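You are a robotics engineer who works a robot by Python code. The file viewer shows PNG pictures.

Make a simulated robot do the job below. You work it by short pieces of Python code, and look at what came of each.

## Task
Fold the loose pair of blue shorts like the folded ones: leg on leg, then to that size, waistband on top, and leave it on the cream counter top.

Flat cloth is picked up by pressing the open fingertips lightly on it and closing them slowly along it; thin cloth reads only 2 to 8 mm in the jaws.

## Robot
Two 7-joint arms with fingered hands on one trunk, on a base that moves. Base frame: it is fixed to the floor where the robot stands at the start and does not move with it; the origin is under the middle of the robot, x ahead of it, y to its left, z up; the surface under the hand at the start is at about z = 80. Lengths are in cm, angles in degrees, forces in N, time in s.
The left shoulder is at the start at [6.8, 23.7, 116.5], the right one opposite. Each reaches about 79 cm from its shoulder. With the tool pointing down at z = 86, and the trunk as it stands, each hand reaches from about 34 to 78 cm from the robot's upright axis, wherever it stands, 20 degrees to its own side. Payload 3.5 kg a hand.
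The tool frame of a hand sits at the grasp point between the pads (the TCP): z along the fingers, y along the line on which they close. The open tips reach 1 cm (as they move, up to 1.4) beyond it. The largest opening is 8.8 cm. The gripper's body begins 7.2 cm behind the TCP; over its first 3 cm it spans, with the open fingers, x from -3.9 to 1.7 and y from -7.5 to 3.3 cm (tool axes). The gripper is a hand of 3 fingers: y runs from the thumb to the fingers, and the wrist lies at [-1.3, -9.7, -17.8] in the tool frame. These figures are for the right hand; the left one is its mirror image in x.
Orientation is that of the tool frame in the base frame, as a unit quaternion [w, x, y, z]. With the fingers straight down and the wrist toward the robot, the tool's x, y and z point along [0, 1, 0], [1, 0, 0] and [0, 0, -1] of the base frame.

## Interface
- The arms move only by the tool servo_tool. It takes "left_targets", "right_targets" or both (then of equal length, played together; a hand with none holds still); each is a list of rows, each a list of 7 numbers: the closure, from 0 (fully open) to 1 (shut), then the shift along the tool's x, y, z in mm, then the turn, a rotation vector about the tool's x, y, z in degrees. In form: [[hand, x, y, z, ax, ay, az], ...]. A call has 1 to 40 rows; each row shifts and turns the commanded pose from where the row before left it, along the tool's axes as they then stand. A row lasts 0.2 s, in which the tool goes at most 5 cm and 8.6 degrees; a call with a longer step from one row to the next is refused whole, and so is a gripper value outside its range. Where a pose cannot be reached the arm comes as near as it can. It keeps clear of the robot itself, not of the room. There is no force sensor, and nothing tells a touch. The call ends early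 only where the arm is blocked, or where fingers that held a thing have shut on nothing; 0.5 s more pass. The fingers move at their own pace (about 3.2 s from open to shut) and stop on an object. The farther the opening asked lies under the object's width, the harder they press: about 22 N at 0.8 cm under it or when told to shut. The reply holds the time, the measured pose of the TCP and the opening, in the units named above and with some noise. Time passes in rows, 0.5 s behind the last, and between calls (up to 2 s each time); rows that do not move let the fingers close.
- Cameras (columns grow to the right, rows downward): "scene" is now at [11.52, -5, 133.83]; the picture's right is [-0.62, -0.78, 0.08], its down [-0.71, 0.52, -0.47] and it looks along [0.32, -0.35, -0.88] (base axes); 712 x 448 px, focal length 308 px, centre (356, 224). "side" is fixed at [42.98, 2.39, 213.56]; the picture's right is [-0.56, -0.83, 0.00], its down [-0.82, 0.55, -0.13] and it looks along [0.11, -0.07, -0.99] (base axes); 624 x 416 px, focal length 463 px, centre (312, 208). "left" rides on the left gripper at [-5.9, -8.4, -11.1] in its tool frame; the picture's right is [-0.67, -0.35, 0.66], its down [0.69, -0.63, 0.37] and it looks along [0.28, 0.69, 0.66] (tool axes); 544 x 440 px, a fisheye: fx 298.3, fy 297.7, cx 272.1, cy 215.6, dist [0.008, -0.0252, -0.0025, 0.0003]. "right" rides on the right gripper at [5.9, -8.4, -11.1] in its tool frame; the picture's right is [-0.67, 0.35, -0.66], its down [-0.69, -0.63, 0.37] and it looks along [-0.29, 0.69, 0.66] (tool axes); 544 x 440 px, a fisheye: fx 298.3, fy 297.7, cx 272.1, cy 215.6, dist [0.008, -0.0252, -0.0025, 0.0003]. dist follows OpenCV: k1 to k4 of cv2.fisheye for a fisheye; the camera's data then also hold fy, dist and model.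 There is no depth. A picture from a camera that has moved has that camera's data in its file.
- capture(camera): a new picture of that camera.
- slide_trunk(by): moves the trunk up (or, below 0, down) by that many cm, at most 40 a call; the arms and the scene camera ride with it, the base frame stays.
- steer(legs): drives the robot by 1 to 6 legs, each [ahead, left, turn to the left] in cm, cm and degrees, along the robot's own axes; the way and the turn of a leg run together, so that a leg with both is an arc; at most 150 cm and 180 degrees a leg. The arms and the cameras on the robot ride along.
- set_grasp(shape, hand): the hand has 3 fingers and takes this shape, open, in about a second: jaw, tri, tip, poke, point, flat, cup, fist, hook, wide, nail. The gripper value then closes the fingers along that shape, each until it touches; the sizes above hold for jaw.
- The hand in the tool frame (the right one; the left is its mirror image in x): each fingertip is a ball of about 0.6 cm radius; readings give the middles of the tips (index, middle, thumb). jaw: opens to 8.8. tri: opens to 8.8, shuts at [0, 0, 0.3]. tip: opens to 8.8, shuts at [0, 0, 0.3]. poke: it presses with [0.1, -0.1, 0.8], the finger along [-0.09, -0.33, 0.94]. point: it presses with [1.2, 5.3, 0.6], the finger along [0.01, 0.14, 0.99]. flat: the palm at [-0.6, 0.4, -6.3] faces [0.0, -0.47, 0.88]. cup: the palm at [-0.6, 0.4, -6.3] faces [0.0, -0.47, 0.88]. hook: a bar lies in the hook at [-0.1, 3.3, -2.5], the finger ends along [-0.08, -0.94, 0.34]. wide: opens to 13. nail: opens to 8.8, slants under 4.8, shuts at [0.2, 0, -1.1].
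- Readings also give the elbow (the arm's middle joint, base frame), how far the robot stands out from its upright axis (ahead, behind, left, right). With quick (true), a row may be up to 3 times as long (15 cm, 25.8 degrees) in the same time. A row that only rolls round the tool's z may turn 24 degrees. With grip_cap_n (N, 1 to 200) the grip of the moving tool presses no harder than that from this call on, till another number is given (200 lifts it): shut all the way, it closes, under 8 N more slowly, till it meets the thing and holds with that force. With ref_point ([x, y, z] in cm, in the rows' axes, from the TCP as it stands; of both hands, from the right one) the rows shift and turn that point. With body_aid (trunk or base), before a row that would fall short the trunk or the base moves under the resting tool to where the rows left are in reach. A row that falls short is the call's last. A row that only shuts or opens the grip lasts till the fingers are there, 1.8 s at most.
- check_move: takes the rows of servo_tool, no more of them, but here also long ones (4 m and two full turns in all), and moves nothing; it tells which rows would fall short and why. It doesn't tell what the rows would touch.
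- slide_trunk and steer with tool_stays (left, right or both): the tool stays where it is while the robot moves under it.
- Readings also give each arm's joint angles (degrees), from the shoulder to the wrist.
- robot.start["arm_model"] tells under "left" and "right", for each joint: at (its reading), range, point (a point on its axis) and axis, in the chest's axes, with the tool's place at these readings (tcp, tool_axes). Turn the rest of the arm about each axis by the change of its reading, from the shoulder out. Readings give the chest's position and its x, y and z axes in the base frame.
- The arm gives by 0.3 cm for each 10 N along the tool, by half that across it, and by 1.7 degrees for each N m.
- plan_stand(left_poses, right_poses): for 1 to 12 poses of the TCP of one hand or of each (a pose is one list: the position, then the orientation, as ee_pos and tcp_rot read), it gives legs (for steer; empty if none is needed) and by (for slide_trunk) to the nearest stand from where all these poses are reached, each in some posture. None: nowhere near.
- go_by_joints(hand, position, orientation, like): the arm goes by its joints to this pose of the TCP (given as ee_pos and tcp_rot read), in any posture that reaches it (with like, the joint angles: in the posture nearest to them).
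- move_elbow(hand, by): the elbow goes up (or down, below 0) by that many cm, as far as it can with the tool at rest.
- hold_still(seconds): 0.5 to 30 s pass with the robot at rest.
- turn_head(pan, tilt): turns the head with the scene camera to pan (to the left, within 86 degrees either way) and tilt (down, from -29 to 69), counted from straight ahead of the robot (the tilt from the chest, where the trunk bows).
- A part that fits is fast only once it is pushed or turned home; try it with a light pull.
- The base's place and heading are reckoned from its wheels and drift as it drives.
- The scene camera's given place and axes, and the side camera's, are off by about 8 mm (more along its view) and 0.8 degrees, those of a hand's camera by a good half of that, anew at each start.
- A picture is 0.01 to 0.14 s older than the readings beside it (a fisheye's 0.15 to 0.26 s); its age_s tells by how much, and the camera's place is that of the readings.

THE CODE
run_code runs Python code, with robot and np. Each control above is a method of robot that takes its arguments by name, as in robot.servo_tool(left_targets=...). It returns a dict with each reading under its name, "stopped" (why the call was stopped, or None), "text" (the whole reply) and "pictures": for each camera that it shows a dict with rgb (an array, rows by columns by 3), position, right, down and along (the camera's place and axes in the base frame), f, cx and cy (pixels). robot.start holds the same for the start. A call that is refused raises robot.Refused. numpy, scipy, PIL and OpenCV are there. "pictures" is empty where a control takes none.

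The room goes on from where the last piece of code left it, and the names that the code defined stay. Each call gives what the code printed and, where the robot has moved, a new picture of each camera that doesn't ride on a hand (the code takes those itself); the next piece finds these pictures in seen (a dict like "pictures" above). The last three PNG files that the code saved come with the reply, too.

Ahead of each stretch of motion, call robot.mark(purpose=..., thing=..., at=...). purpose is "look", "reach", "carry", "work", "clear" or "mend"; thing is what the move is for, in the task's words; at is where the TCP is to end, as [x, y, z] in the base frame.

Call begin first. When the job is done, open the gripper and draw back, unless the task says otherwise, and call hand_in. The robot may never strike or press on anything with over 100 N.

Request:
begin()

```text
The code runs in /workdir/runs/start0.
time: 0.0
left_ee_pos: [52.72, 7.08, 103.03]
left_tcp_rot: [-0.001, 0.707, 0.707, 0.0]
left_width: 8.76
left_shape: jaw
left_fingertips: [[-0.52, 4.88, 0.17], [0.88, 5.0, 0.28], [-0.07, -4.95, 0.11]]
left_joint angles: [69.5, 32.5, -37.5, 107.8, 89.1, -136.0, 111.9]
left_elbow: [34.3, 32.1, 107.0]
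right_ee_pos: [36.21, -36.91, 104.9]
right_tcp_rot: [-0.001, 0.707, 0.707, 0.001]
right_width: 8.76
right_shape: jaw
right_fingertips: [[0.48, 4.93, 0.16], [-0.9, 5.04, 0.32], [0.03, -5.03, 0.1]]
right_joint angles: [-26.2, 90.0, 47.6, 136.2, 102.6, -83.5, 66.8]
right_elbow: [2.91, -54.09, 118.0]
trunk travel left (down, up): [-23.6, 21.9]
robot x, y, heading: [0.02, 0.09, 0.1]
stands out: [59.0, 24.0, 39.0, 61.0]
chest position: [1.12, -0.13, 115.92]
chest axes: [[0.9916, 0.0002, -0.1296], [0.0, 1.0, 0.0012], [0.1296, -0.0012, 0.9916]]
head pan, tilt: [-38.9, 55.9]
at 0 s; pictures: scene, side
```

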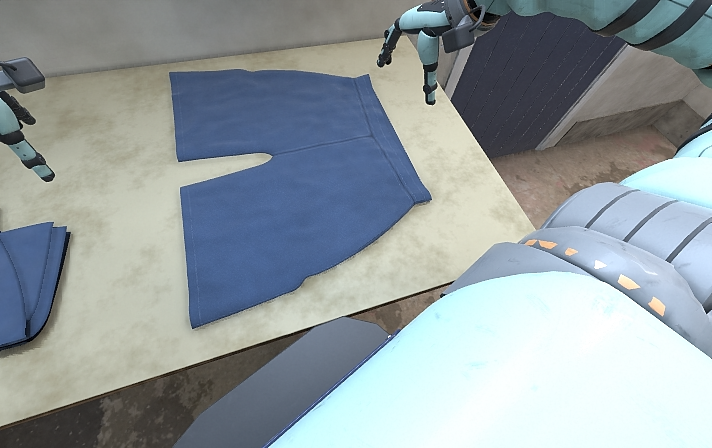

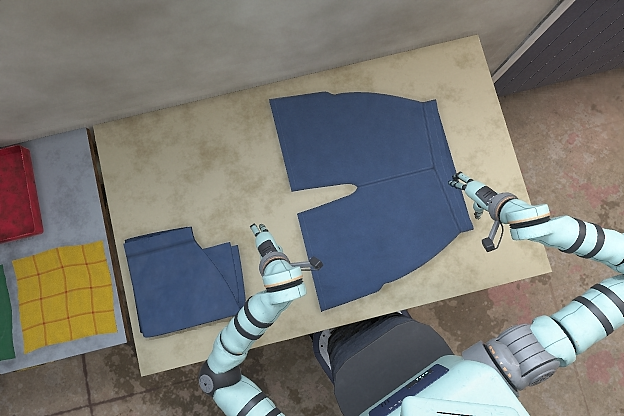

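```python
from PIL import Image
import cv2
st=robot.start
print(st.keys())
for k,p in st['pictures'].items():
    print(k,{a:(b if a!='rgb' else b.shape) for a,b in p.items()})
print(st['arm_model'])
S=st['pictures']['side']; C=st['pictures']['scene']
def crop(p,box,s,name):
    im=Image.fromarray(np.asarray(p['rgb']).astype(np.uint8)).crop(box)
    im=im.resize((im.width*s,im.height*s),Image.BICUBIC); im.save(name)
crop(S,(100,200,280,360),6,'ref.png')
crop(S,(250,70,500,330),4,'loose.png')
crop(C,(0,0,712,448),2,'scene.png')
```

```text
dict_keys(['stopped', 'text', 'time', 'left_ee_pos', 'left_tcp_rot', 'left_width', 'left_shape', 'left_fingertips', 'left_joint angles', 'left_elbow', 'right_ee_pos', 'right_tcp_rot', 'right_width', 'right_shape', 'right_fingertips', 'right_joint angles', 'right_elbow', 'trunk travel left (down, up)', 'robot x, y, heading', 'stands out', 'chest position', 'chest axes', 'head pan, tilt', 'pictures', 'arm_model'])
scene {'position': array([ 11.52,  -5.  , 133.83]), 'right': array([-0.6233, -0.7779,  0.0805]), 'down': array([-0.7114,  0.5212, -0.4714]), 'along': array([ 0.3247, -0.3511, -0.8782]), 'f': 308.5, 'cx': 356.0, 'cy': 224.0, 'age_s': 0.049, 'rgb': (448, 712, 3)}
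right {'position': array([ 27.77, -31.07, 116.  ]), 'right': array([ 0.3489, -0.6706,  0.6547]), 'down': array([-0.6296, -0.6851, -0.3662]), 'along': array([ 0.6941, -0.2845, -0.6613]), 'f': 298.3, 'cx': 272.1, 'cy': 215.6, 'fy': 297.7, 'dist': array([ 0.008 , -0.0252, -0.0025,  0.0003]), 'model': 'fisheye', 'age_s': 0.203, 'rgb': (440, 544, 3)}
left {'position': array([ 44.31,   1.1 , 114.15]), 'right': array([-0.3492, -0.6696, -0.6556]), 'down': array([-0.6303,  0.6856, -0.3644]), 'along': array([ 0.6934,  0.2858, -0.6615]), 'f': 298.3, 'cx': 272.1, 'cy': 215.6, 'fy': 297.7, 'dist': array([ 0.008 , -0.0252, -0.0025,  0.0003]), 'model': 'fisheye', 'age_s': 0.202, 'rgb': (440, 544, 3)}
side {'position': array([ 42.98,   2.39, 213.56]), 'right': array([-0.5597, -0.8287,  0.    ]), 'down': array([-0.8213,  0.5546, -0.1337]), 'along': array([ 0.1108, -0.0748, -0.991 ]), 'f': 462.8, 'cx': 312.0, 'cy': 208.0, 'age_s': 0.048, 'rgb': (416, 624, 3)}
{'left': {'at': [69.52, 32.51, -37.53, 107.77, 89.12, -136.03, 111.87], 'range': [[-66.0, 170.0], [-23.0, 147.0], [-147.0, 147.0], [2.0, 144.0], [-164.0, 164.0], [-164.0, 164.0], [-172.0, 172.0]], 'point': [[3.71, 17.44, 0.07], [5.57, 23.8, 1.31], [13.74, 26.97, -0.89], [34.03, 32.18, -4.6], [38.09, 24.84, 0.06], [40.63, 8.62, 10.46], [44.48, 8.61, 6.54]], 'axis': [[0.0006, -0.9557, -0.2944], [0.3477, -0.2758, 0.8961], [-0.9042, -0.3517, 0.2426], [-0.0149, -0.5414, -0.8406], [-0.1306, 0.8346, -0.5352], [-0.9238, 0.3221, -0.2069], [-0.7008, 0.0009, 0.7133]], 'slides': [False, False, False, False, False, False, False], 'tcp': [52.55, 7.33, -5.91], 'tool_axes': [[-0.0002, 1.0, -0.0015], [0.9915, 0.0003, 0.1304], [0.1304, -0.0014, -0.9915]]}, 'right': {'at': [-26.16, 89.98, 47.55, 136.23, 102.6, -83.55, 66.83], 'range': [[-66.0, 170.0],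 [-23.0, 147.0], [-147.0, 147.0], [2.0, 144.0], [-164.0, 164.0], [-164.0, 164.0], [-172.0, 172.0]], 'point': [[3.7, -17.16, 0.11], [2.82, -23.84, 0.31], [1.64, -32.79, 0.58], [1.53, -54.0, 2.32], [9.84, -50.35, 5.44], [23.99, -37.91, 10.23], [27.85, -37.91, 6.31]], 'axis': [[-0.0009, -0.955, 0.2967], [-0.8985, 0.1309, 0.4189], [-0.1307, -0.991, 0.0295], [-0.3802, 0.0775, 0.9216], [0.7278, 0.64, 0.2464], [0.9182, -0.3405, 0.2025], [0.7016, -0.0009, -0.7126]], 'slides': [False, False, False, False, False, False, False], 'tcp': [35.93, -36.66, -6.13], 'tool_axes': [[0.0001, 1.0, -0.0011], [0.9913, 0.0001, 0.1314], [0.1314, -0.0011, -0.9913]]}}
at 0 s; pictures: ref.png, loose.png, scene.png
```

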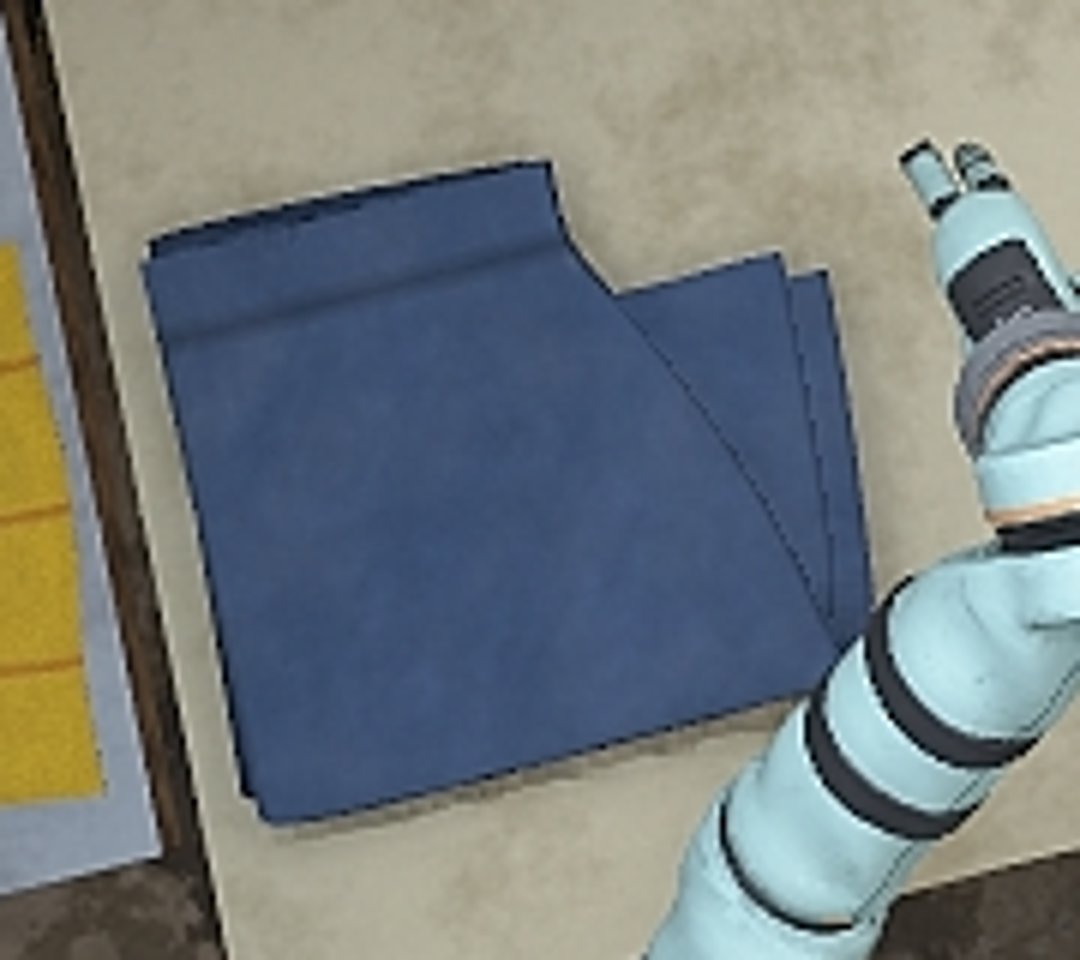

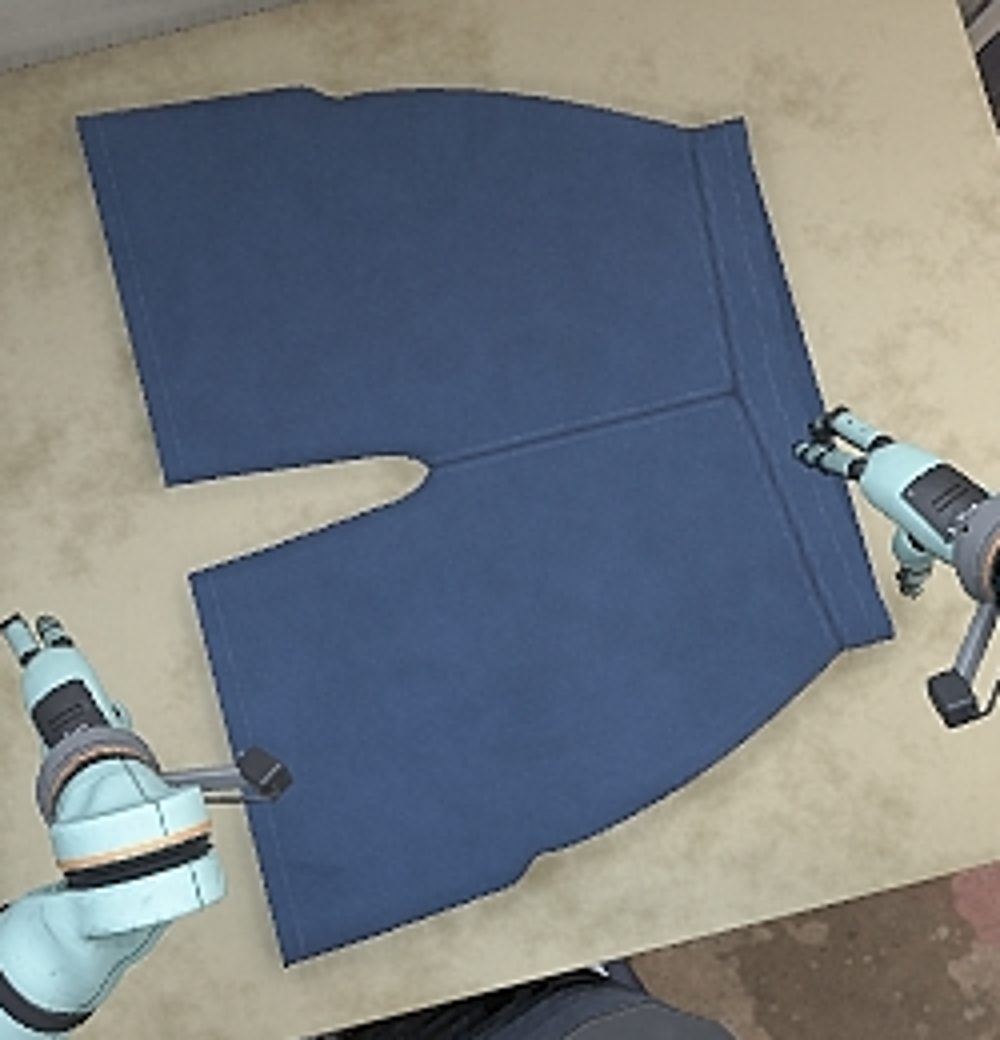

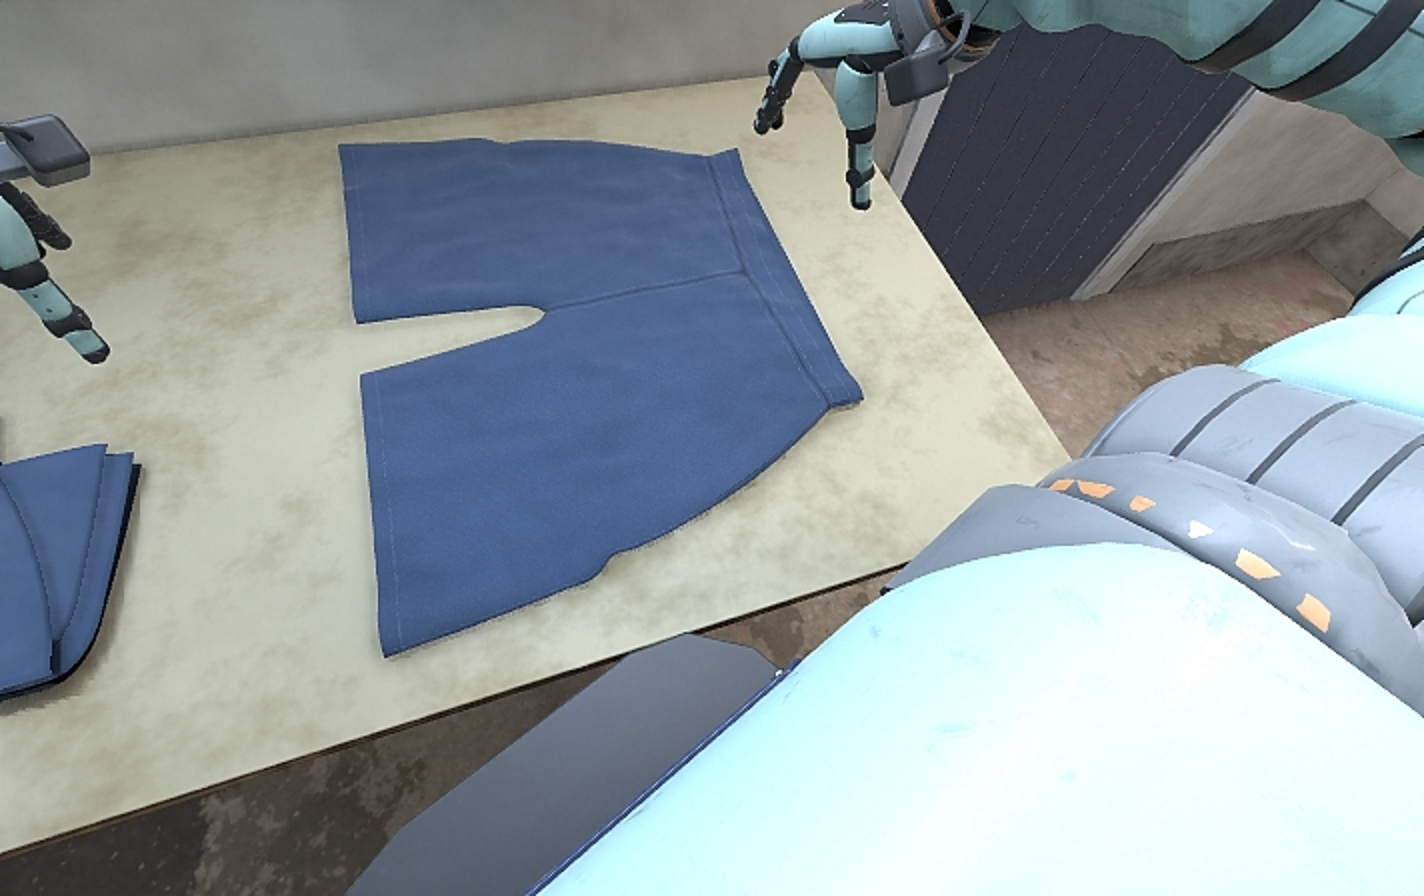

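```python
def ray(p,u,v):
    if p.get('model')=='fisheye':
        K=np.array([[p['f'],0,p['cx']],[0,p['fy'],p['cy']],[0,0,1]])
        xy=cv2.fisheye.undistortPoints(np.array([[[u,v]]],float),K,np.array(p['dist'],float))[0,0]
    else:
        xy=((u-p['cx'])/p['f'],(v-p['cy'])/p['f'])
    d=np.array(p['along'])+xy[0]*np.array(p['right'])+xy[1]*np.array(p['down'])
    return d/np.linalg.norm(d)
def onz(p,u,v,z=80):
    d=ray(p,u,v); o=np.array(p['position']); return o+d*(z-o[2])/d[2]
def tri(obs):
    A=np.zeros((3,3));b=np.zeros(3)
    for p,u,v in obs:
        d=ray(p,u,v);M=np.eye(3)-np.outer(d,d);A+=M;b+=M@np.array(p['position'])
    x=np.linalg.solve(A,b)
    return x,[np.linalg.norm(np.cross(x-p['position'],ray(p,u,v))) for p,u,v in obs]
def proj(p,X):
    d=np.array(X,float)-p['position']; c=np.array([d@p['right'],d@p['down'],d@p['along']])
    if p.get('model')=='fisheye':
        K=np.array([[p['f'],0,p['cx']],[0,p['fy'],p['cy']],[0,0,1]])
        return cv2.fisheye.distortPoints(np.array([[c[:2]/c[2]]]),K,np.array(p['dist'],float))[0,0]
    return np.array([p['cx']+p['f']*c[0]/c[2],p['cy']+p['f']*c[1]/c[2]])
np.set_printoptions(precision=2,suppress=True,linewidth=150)
pts={'farhem_out':((77,117),(339,145)),'farhem_in':((167,487),(356,323)),'nearhem_in':((189,577),(360,376)),'nearhem_out':((286,967),(384,657)),
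'crotch':((430,469),(546,313)),'waist_far':((745,117),(738,149)),'waist_near':((894,637),(863,399)),'seamT':((735,392),(746,272))}
for k,(a,b) in pts.items():
    a=(250+a[0]/4-.5,70+a[1]/4-.5); b=(b[0]/2-.5,b[1]/2-.5)
    print(k,onz(S,*a),onz(C,*b),tri([(S,*a),(C,*b)]))
for k,a in {'tl':(150,243),'tl2':(142,265),'tr':(549,160),'hem1':(779,253),'hem2':(828,270),'bl':(265,824),'r':(875,600),'b':(810,692)}.items():
    print(k,onz(S,100+a[0]/6-.5,200+a[1]/6-.5,82))
for a in [(93,126),(478,35),(551,271),(141,376)]: print('table',onz(S,*a))
Image.fromarray(st['pictures']['left']['rgb']).resize((1088,880),Image.BICUBIC).save('l.png')
Image.fromarray(st['pictures']['right']['rgb']).resize((1088,880),Image.BICUBIC).save('r.png')
def ortho(p,name,x0=0,x1=110,y0=-80,y1=60,z=80,s=8):
    xs=np.arange(x1,x0,-1/s); ys=np.arange(y1,y0,-1/s)
    Y,X=np.meshgrid(ys,xs)
    D=np.stack([X,Y,np.full_like(X,z)],-1)-np.array(p['position'])
    c=np.stack([D@p['right'],D@p['down'],D@p['along']],-1)
    if p.get('model')=='fisheye':
        r=np.hypot(c[...,0],c[...,1]);th=np.arctan2(r,c[...,2]);k=p['dist']
        td=th*(1+k[0]*th**2+k[1]*th**4+k[2]*th**6+k[3]*th**8)
        u=p['cx']+p['f']*td*c[...,0]/r; v=p['cy']+p['fy']*td*c[...,1]/r
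        u[th>1.4]=-10
    else:
        u=p['cx']+p['f']*c[...,0]/c[...,2]; v=p['cy']+p['f']*c[...,1]/c[...,2]
        u[c[...,2]<=0]=-10
    im=cv2.remap(np.asarray(p['rgb']),u.astype(np.float32),v.astype(np.float32),cv2.INTER_CUBIC).copy()
    for x in range(int(np.ceil(x0/10)*10),int(x1)+1,10):
        r_=int((x1-x)*s); cv2.putText(im,str(x),(2,r_-2),0,.45,(255,255,0),1)
        for y in range(int(np.ceil(y0/10)*10),int(y1)+1,10):
            c_=int((y1-y)*s); cv2.drawMarker(im,(c_,r_),(255,60,60),0,7,1)
    for y in range(int(np.ceil(y0/10)*10),int(y1)+1,10):
        cv2.putText(im,str(y),(int((y1-y)*s)+2,12),0,.45,(255,255,0),1)
    if name: Image.fromarray(im).save(name)
    return im
ortho(S,'o.png',x0=-10,x1=120)
```

```text
farhem_out [ 92.67 -15.47  80.  ] [ 93.11 -15.57  80.  ] (array([ 92.53, -15.45,  80.38]), [np.float64(0.03738737883621156), np.float64(0.037387378836223596)])
farhem_in [65.41 -5.43 80.  ] [65.49 -5.48 80.  ] (array([65.4 , -5.45, 80.08]), [np.float64(0.0303638008891106), np.float64(0.03036380088911238)])
nearhem_in [59.   -3.07 80.  ] [58.97 -3.   80.  ] (array([59.  , -3.04, 79.97]), [np.float64(0.03848171396568176), np.float64(0.038481713965678274)])
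nearhem_out [32.08  6.68 80.  ] [32.32  6.93 80.  ] (array([32.1 ,  6.73, 80.61]), [np.float64(0.07078983687775178), np.float64(0.0707898368777591)])
crotch [ 55.74 -22.13  80.  ] [ 55.49 -22.27  80.  ] (array([ 55.76, -22.28,  79.68]), [np.float64(0.0899717180362735), np.float64(0.08997171803625703)])
waist_far [ 64.56 -57.09  80.  ] [ 65.32 -58.02  80.  ] (array([ 64.3 , -56.79,  81.06]), [np.float64(0.17752230152944495), np.float64(0.17752230152944876)])
waist_near [ 26.81 -42.92  80.  ] [ 26.66 -43.22  80.  ] (array([ 26.72, -43.  ,  80.11]), [np.float64(0.14910153144290306), np.float64(0.14910153144288352)])
seamT [ 47.89 -44.04  80.  ] [ 47.63 -44.51  80.  ] (array([ 47.77, -44.31,  79.91]), [np.float64(0.26221668419238353), np.float64(0.26221668419240274)])
tl [79.91 41.75 82.  ]
tl2 [79.23 42.6  82.  ]
tr [72.68 24.   82.  ]
hem1 [62.83 17.32 82.  ]
hem2 [60.86 15.83 82.  ]
bl [53.95 51.14 82.  ]
r [46.74 22.33 82.  ]
b [44.9  27.11 82.  ]
table [114.94  32.64  80.  ]
table [ 73.79 -79.84  80.  ]
table [  4.59 -54.15  80.  ]
table [45.48 57.99 80.  ]
at 0 s; pictures: l.png, r.png, o.png
```

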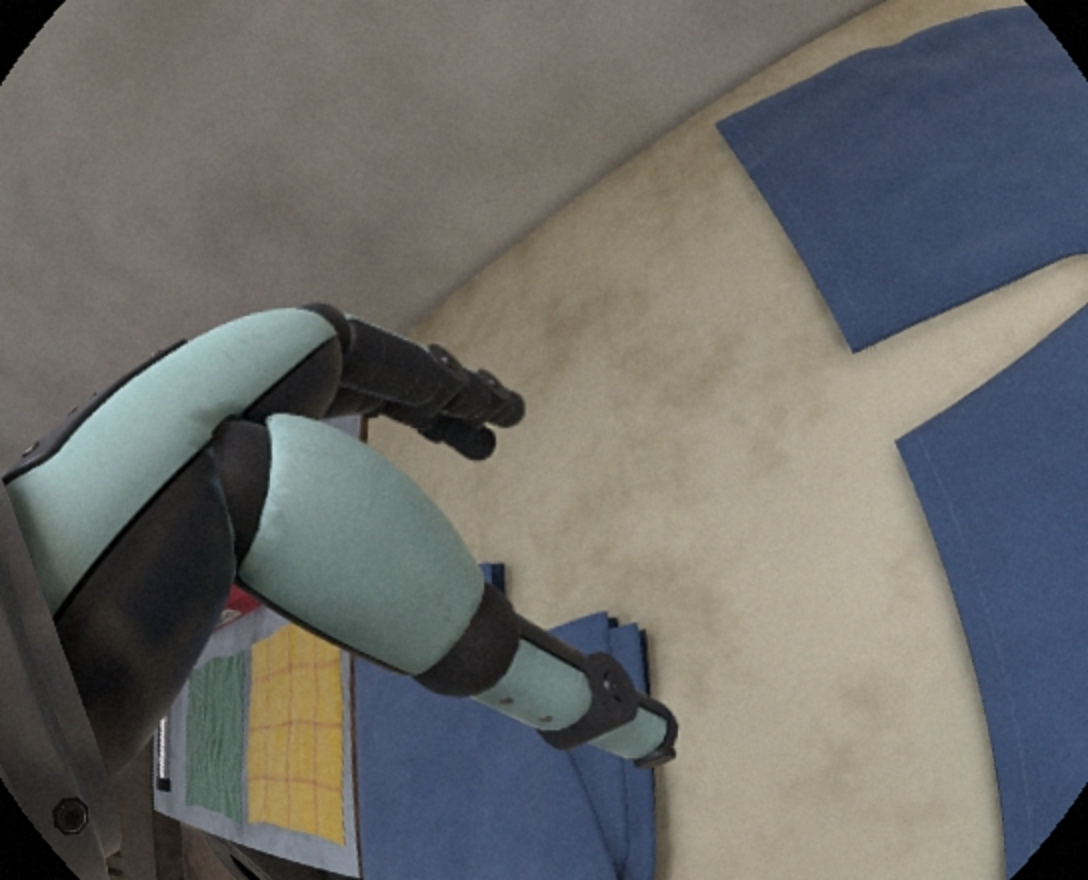

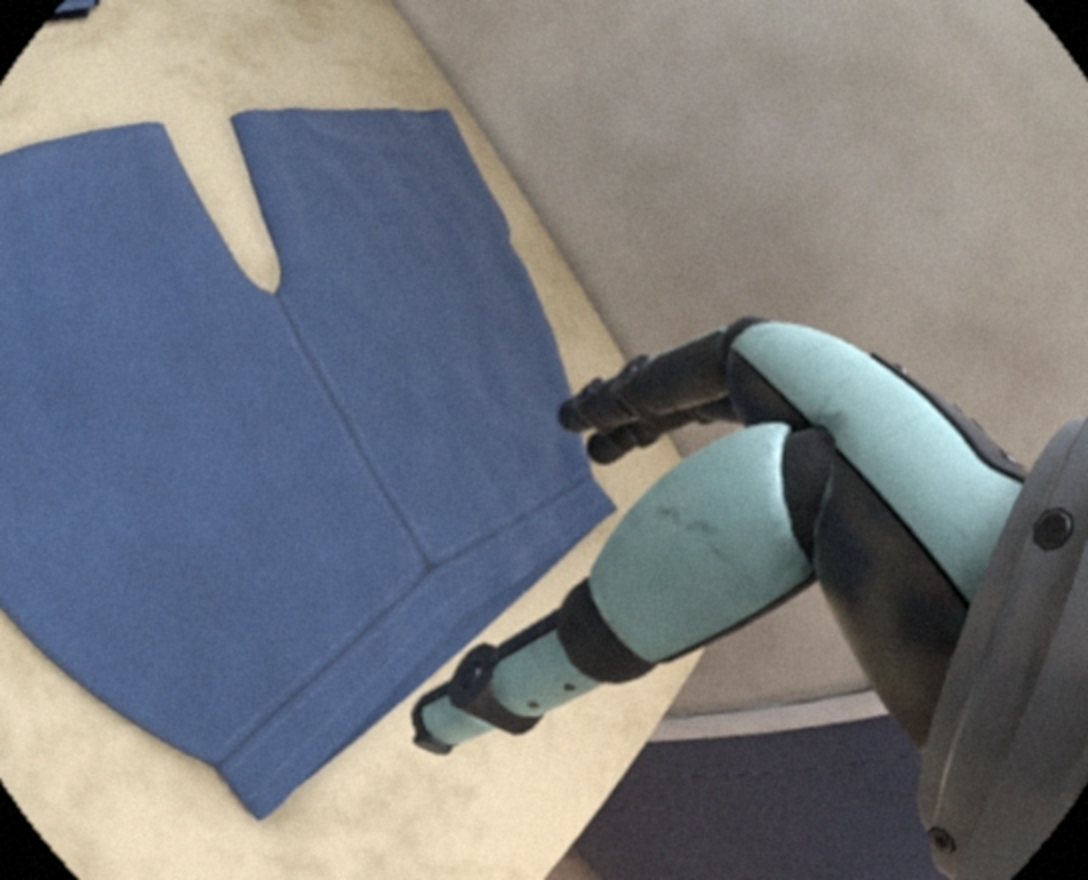

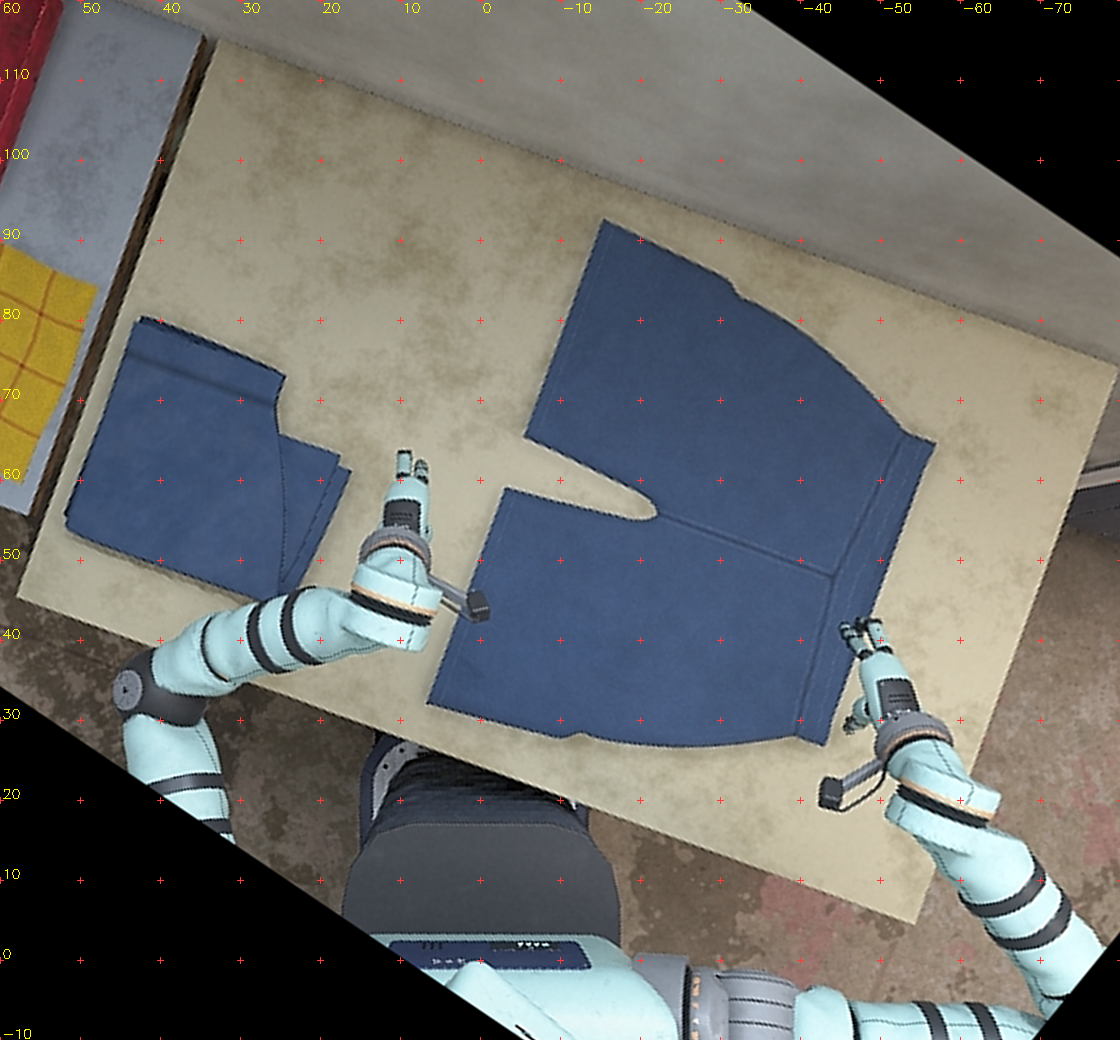

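```python
from scipy.spatial.transform import Rotation as Rot
TH=np.radians(-20.1)
U=np.array([np.cos(TH),np.sin(TH),0]); V=np.array([-np.sin(TH),np.cos(TH),0]); Z=np.array([0,0,1.])
def W(u,v,z): return u*U+v*V+z*Z
def T(p): p=np.array(p); return np.array([p@U,p@V,p[2]])
def orthoT(p,name,u0=10,u1=105,v0=-55,v1=75,z=80,s=8,grid=10):
    us=np.arange(u1,u0,-1/s); vs=np.arange(v1,v0,-1/s)
    Vv,Uu=np.meshgrid(vs,us)
    D=Uu[...,None]*U+Vv[...,None]*V+z*Z-np.array(p['position'])
    c=np.stack([D@p['right'],D@p['down'],D@p['along']],-1)
    if p.get('model')=='fisheye':
        r=np.hypot(c[...,0],c[...,1]);th=np.arctan2(r,c[...,2]);k=p['dist']
        td=th*(1+k[0]*th**2+k[1]*th**4+k[2]*th**6+k[3]*th**8)
        u=p['cx']+p['f']*td*c[...,0]/r; v=p['cy']+p['fy']*td*c[...,1]/r
        u[th>1.4]=-10
    else:
        u=p['cx']+p['f']*c[...,0]/c[...,2]; v=p['cy']+p['f']*c[...,1]/c[...,2]
        u[c[...,2]<=0]=-10
    im=cv2.remap(np.asarray(p['rgb']),u.astype(np.float32),v.astype(np.float32),cv2.INTER_CUBIC).copy()
    for x in range(int(np.ceil(u0/grid)*grid),int(u1)+1,grid):
        r_=int((u1-x)*s); cv2.putText(im,str(x),(2,r_-2),0,.45,(255,255,0),1)
        for y in range(int(np.ceil(v0/grid)*grid),int(v1)+1,grid):
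            c_=int((v1-y)*s); cv2.drawMarker(im,(c_,r_),(255,60,60),0,7,1)
    for y in range(int(np.ceil(v0/grid)*grid),int(v1)+1,grid):
        cv2.putText(im,str(y),(int((v1-y)*s)+2,12),0,.45,(255,255,0),1)
    if name: Image.fromarray(im).save(name)
    return im
orthoT(S,'o.png',u0=-10,s=9)
crop(S,(280,290,520,416),5,'body.png')
def quat(R): q=Rot.from_matrix(R).as_quat(); return [q[3],q[0],q[1],q[2]]
def mat(q): return Rot.from_quat([q[1],q[2],q[3],q[0]]).as_matrix()
def ori(yaw,tilt=0,roll=0):
    # yaw: direction of tool y from U (deg, to the left); tilt: fingers swing toward tool y
    a=np.radians(yaw); y=np.cos(a)*U+np.sin(a)*V; z=-Z; x=np.cross(y,z)
    R=np.stack([x,y,z],1)
    return R@Rot.from_euler('x',-tilt,degrees=True).as_matrix()@Rot.from_euler('y',roll,degrees=True).as_matrix()
def pose(u,v,z,*a): return list(map(float,W(u,v,z)))+list(map(float,quat(ori(*a))))
for yl,yr in [(0,0),(-45,45),(-90,90)]:
    print(yl, robot.plan_stand(left_poses=[pose(90,14,81,yl)],right_poses=[pose(78,-28,81,yr)]))
    print(yl, robot.plan_stand(left_poses=[pose(90,14,81,yl),pose(30,14,82,yl)],right_poses=[pose(78,-28,81,yr),pose(42,-28,82,yr)]))
```

```text
0 {'stopped': None, 'text': 'legs: [[15.0, 0.0, 0.0], [0.0, 0.0, -30.0]]\nby: -10.0', 'legs': [[15.0, 0.0, 0.0], [0.0, 0.0, -30.0]], 'by': -10.0, 'pictures': {}}
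0 {'stopped': None, 'text': 'legs: None\nby: None', 'legs': None, 'by': None, 'pictures': {}}
-45 {'stopped': None, 'text': 'legs: None\nby: None', 'legs': None, 'by': None, 'pictures': {}}
-45 {'stopped': None, 'text': 'legs: None\nby: None', 'legs': None, 'by': None, 'pictures': {}}
-90 {'stopped': None, 'text': 'legs: None\nby: None', 'legs': None, 'by': None, 'pictures': {}}
-90 {'stopped': None, 'text': 'legs: None\nby: None', 'legs': None, 'by': None, 'pictures': {}}
at 0 s; pictures: scene, side, o.png, body.png
```

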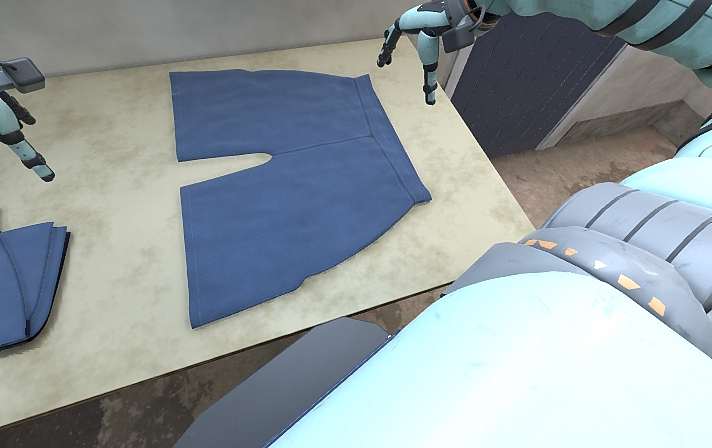

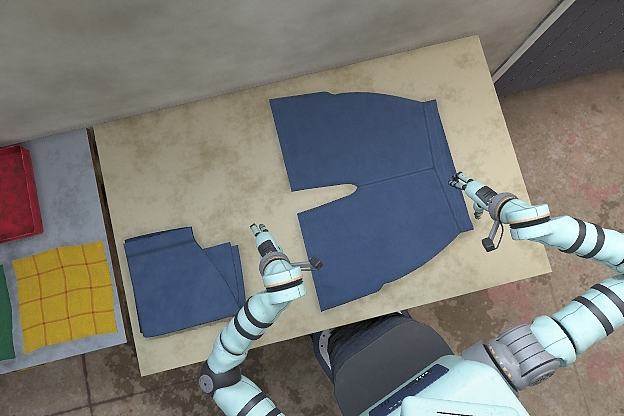

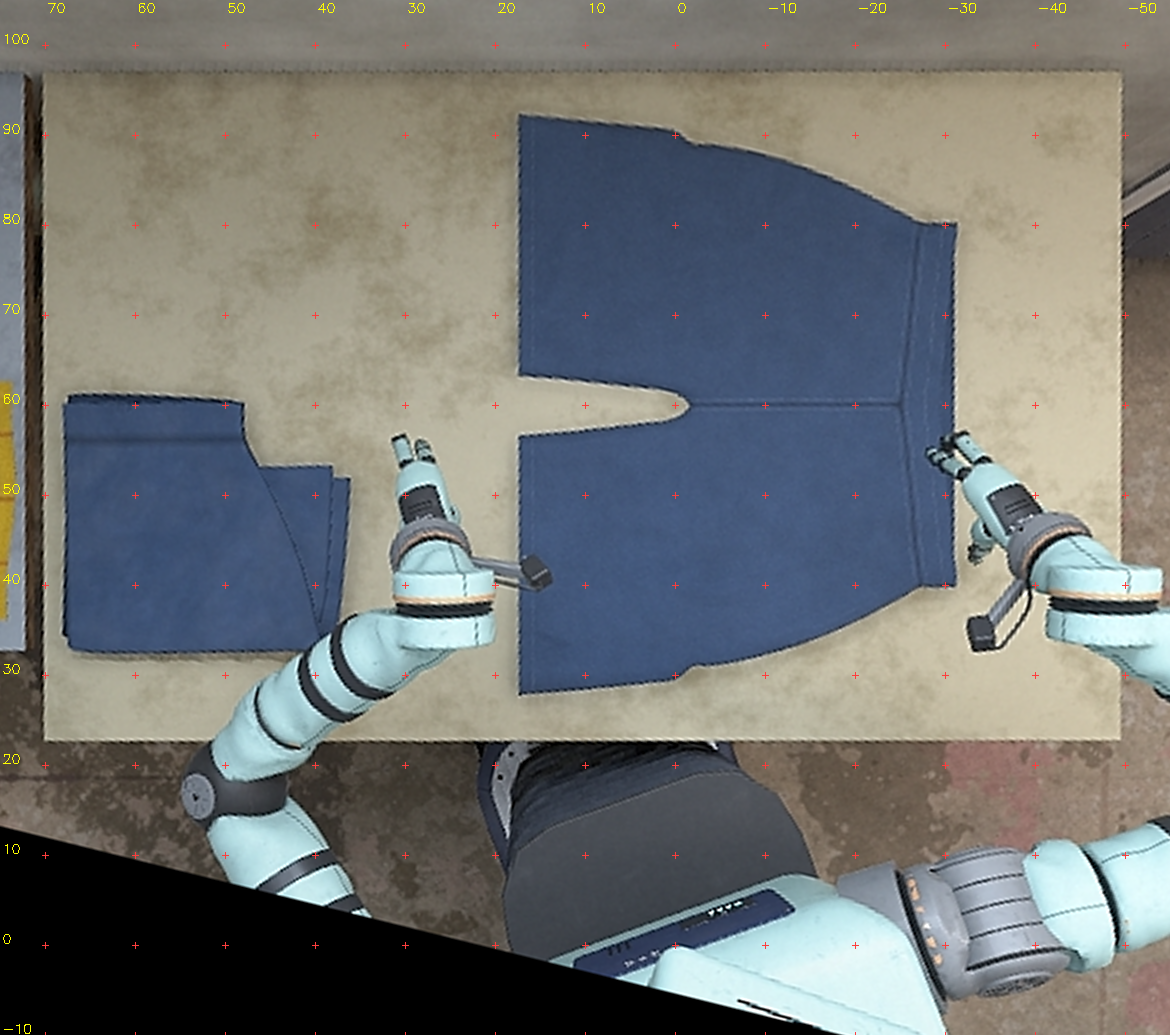

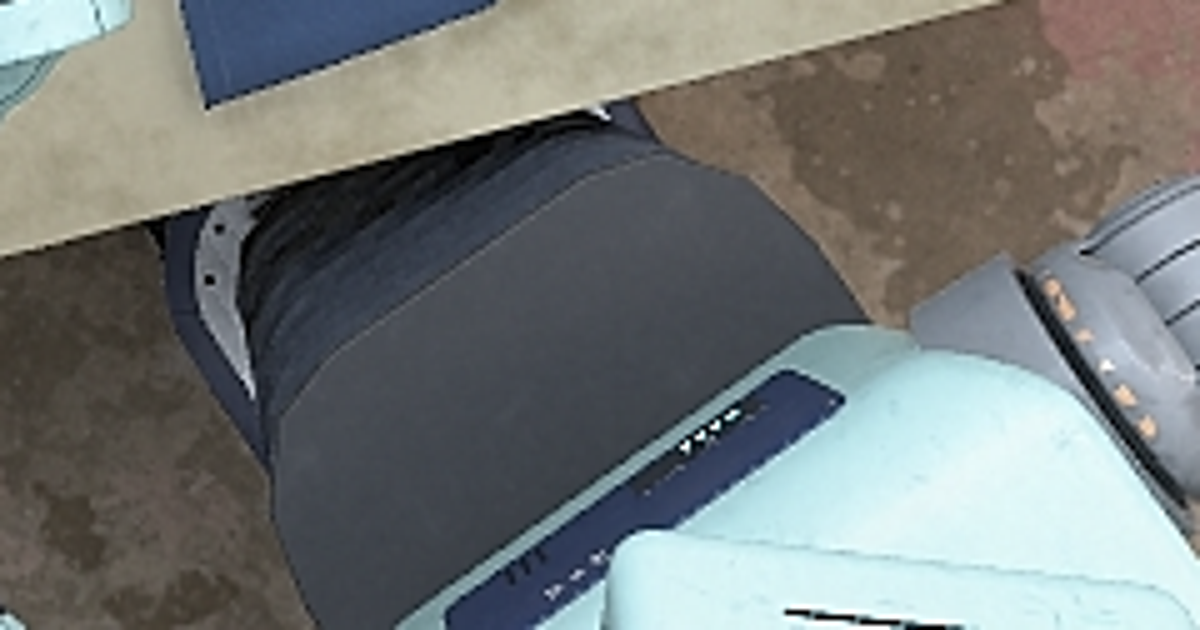

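```python
print(tri([(S,280+600/5-.5,290+172/5-.5),(C,680/2,634/2)]))
print(tri([(S,280+660/5-.5,290+152/5-.5),(C,757/2,649/2)]))
def poseB(x,y,z,yaw=0,tilt=0,roll=0): return [x,y,z]+list(map(float,quat(ori(yaw+20.1,tilt,roll))))
for tilt in (0,15,30):
  for x in (74,77,80,83,86,89,92):
    r=robot.plan_stand(left_poses=[poseB(x,22,81,0,tilt)])
    print(tilt,x,r['legs'],r['by'])
for x in (34,30,26,22):
    r=robot.plan_stand(left_poses=[poseB(x,22,82,0,0)])
    print(x,r['legs'],r['by'])
```

```text
(array([ 18.11, -10.4 ,  88.11]), [np.float64(1.4663330687666944), np.float64(1.4663330687667)])
(array([ 14.92, -15.16,  80.72]), [np.float64(2.318385553149819), np.float64(2.3183855531498243)])
0 74 [[7.5, 0.0, 0.0]] -10.0
0 77 [[15.0, 0.0, 0.0]] -10.0
0 80 [[15.0, 0.0, 0.0]] -10.0
0 83 [[15.0, 0.0, 0.0]] -10.0
0 86 [[15.0, 0.0, 0.0], [0.0, 0.0, -15.0]] -10.0
0 89 [[15.0, 0.0, 0.0], [0.0, 0.0, -15.0]] -10.0
0 92 [[15.0, 0.0, 0.0], [0.0, 0.0, -30.0]] -10.0
15 74 [] -20.0
15 77 [] -20.0
15 80 [[15.0, 0.0, 0.0]] -10.0
15 83 [[15.0, 0.0, 0.0]] -10.0
15 86 [[15.0, 0.0, 0.0]] -10.0
15 89 [[15.0, 0.0, 0.0], [0.0, 0.0, -15.0]] -10.0
15 92 [[15.0, 0.0, 0.0], [0.0, 0.0, -15.0]] -10.0
30 74 [] -10.0
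30 77 [] -20.0
30 80 [] -20.0
30 83 [[15.0, 0.0, 0.0]] -10.0
30 86 [[15.0, 0.0, 0.0]] -10.0
30 89 [[15.0, 0.0, 0.0]] -10.0
30 92 [[15.0, 0.0, 0.0], [0.0, 0.0, -15.0]] -10.0
34 [] 0.0
30 [] 10.0
26 [] 10.0
22 [] 10.0
at 0 s; pictures: scene, side
```

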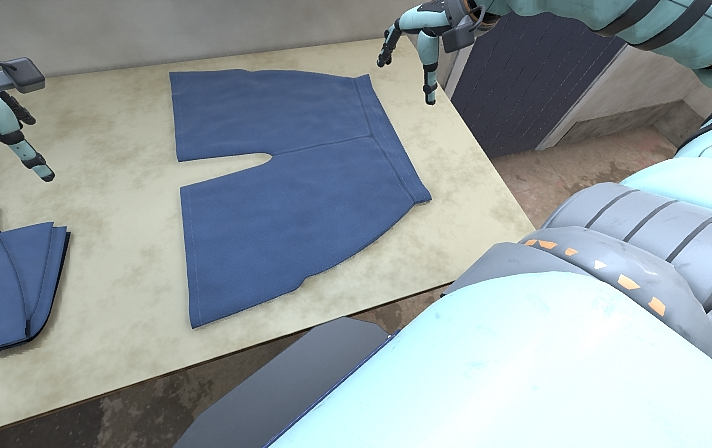

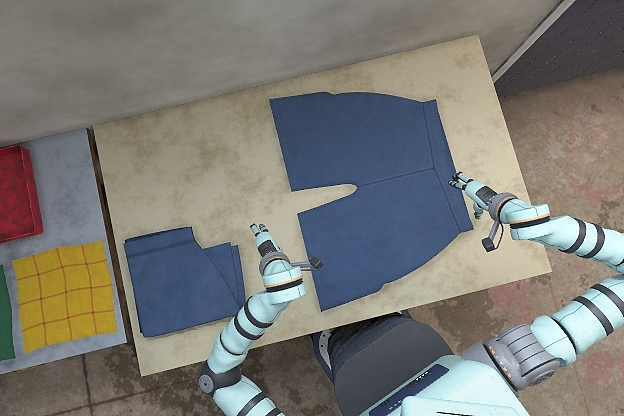

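```python
# plate outline from side cam, projected into the scene cam for different heights
outl=[(275,500),(280,415),(330,358),(600,172),(660,152),(750,180),(815,240),(868,318)]
im=np.array(Image.fromarray(C['rgb']).resize((1424,896),Image.BICUBIC))
for z,col in [(50,(255,0,0)),(60,(0,255,0)),(70,(255,255,0)),(80,(255,0,255)),(90,(0,255,255))]:
    P=[onz(S,280+a/5-.5,290+b/5-.5,z) for a,b in outl]
    print(z,[np.round(p[:2],1).tolist() for p in P])
    q=np.array([(proj(C,p)+.5)*2 for p in P]).astype(np.int32)
    cv2.polylines(im,[q],False,col,1)
Image.fromarray(im).save('pl.png')
def rowsfrom(p0,R0,p1,R1,g=0):
    return [[g]+list(map(float,R0.T@(np.array(p1)-p0)*10))+list(map(float,Rot.from_matrix(R0.T@R1).as_rotvec(degrees=True)))]
p0=np.array(st['left_ee_pos']);R0=mat(st['left_tcp_rot'])
for x in (70,74,78,82):
    print(x,robot.check_move(left_targets=rowsfrom(p0,R0,[x,22,81],R0))['text'])
```

```text
50 [[5.6, 18.4], [10.0, 15.0], [11.2, 10.1], [10.9, -12.4], [9.7, -16.6], [4.7, -20.7], [-1.0, -22.0], [-7.3, -21.9]]
60 [[7.9, 17.5], [12.0, 14.3], [13.1, 9.6], [12.9, -11.5], [11.8, -15.4], [7.0, -19.2], [1.6, -20.5], [-4.2, -20.4]]
70 [[10.2, 16.5], [14.0, 13.5], [15.0, 9.1], [14.9, -10.6], [13.8, -14.3], [9.4, -17.8], [4.3, -19.0], [-1.1, -19.0]]
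80 [[12.5, 15.5], [16.0, 12.7], [17.0, 8.7], [16.8, -9.7], [15.8, -13.1], [11.7, -16.4], [7.0, -17.5], [1.9, -17.5]]
90 [[14.7, 14.5], [18.0, 11.9], [18.9, 8.2], [18.8, -8.8], [17.9, -12.0], [14.1, -15.0], [9.7, -16.0], [5.0, -16.0]]
70 every row is in reach
left fingertips at the last pose, as now bent (base frame): [[74.8, 21.6, 80.9], [74.9, 23.0, 80.8], [64.9, 22.1, 81.0]]
74 left hand would fall short: row 1 (row 1: the arm is stretched; short by 1.3 cm and 0.0 degrees; the last pose is in reach with the trunk moved by -10.0 cm; with body_aid the robot looks for a place from which the rows are in reach)
left fingertips at the last pose, as now bent (base frame): [[78.8, 21.6, 80.9], [78.9, 23.0, 80.8], [68.9, 22.1, 81.1]]
78 left hand would fall short: row 1 (row 1: the arm is stretched; short by 5.8 cm and 0.0 degrees; the last pose is in reach with the trunk moved by -15.0 cm; with body_aid the robot looks for a place from which the rows are in reach)
left fingertips at the last pose, as now bent (base frame): [[82.8, 21.6, 80.9], [82.9, 23.0, 80.8], [72.9, 22.1, 81.1]]
82 left hand would fall short: row 1 (row 1: the arm is stretched; short by 10.4 cm and 0.0 degrees; the last pose is in reach with the trunk moved by -15.0 cm; with body_aid the robot looks for a place from which the rows are in reach)
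left fingertips at the last pose, as now bent (base frame): [[86.8, 21.6, 81.0], [86.9, 23.0, 80.9], [76.9, 22.1, 81.1]]
at 0 s; pictures: scene, side, pl.png
```

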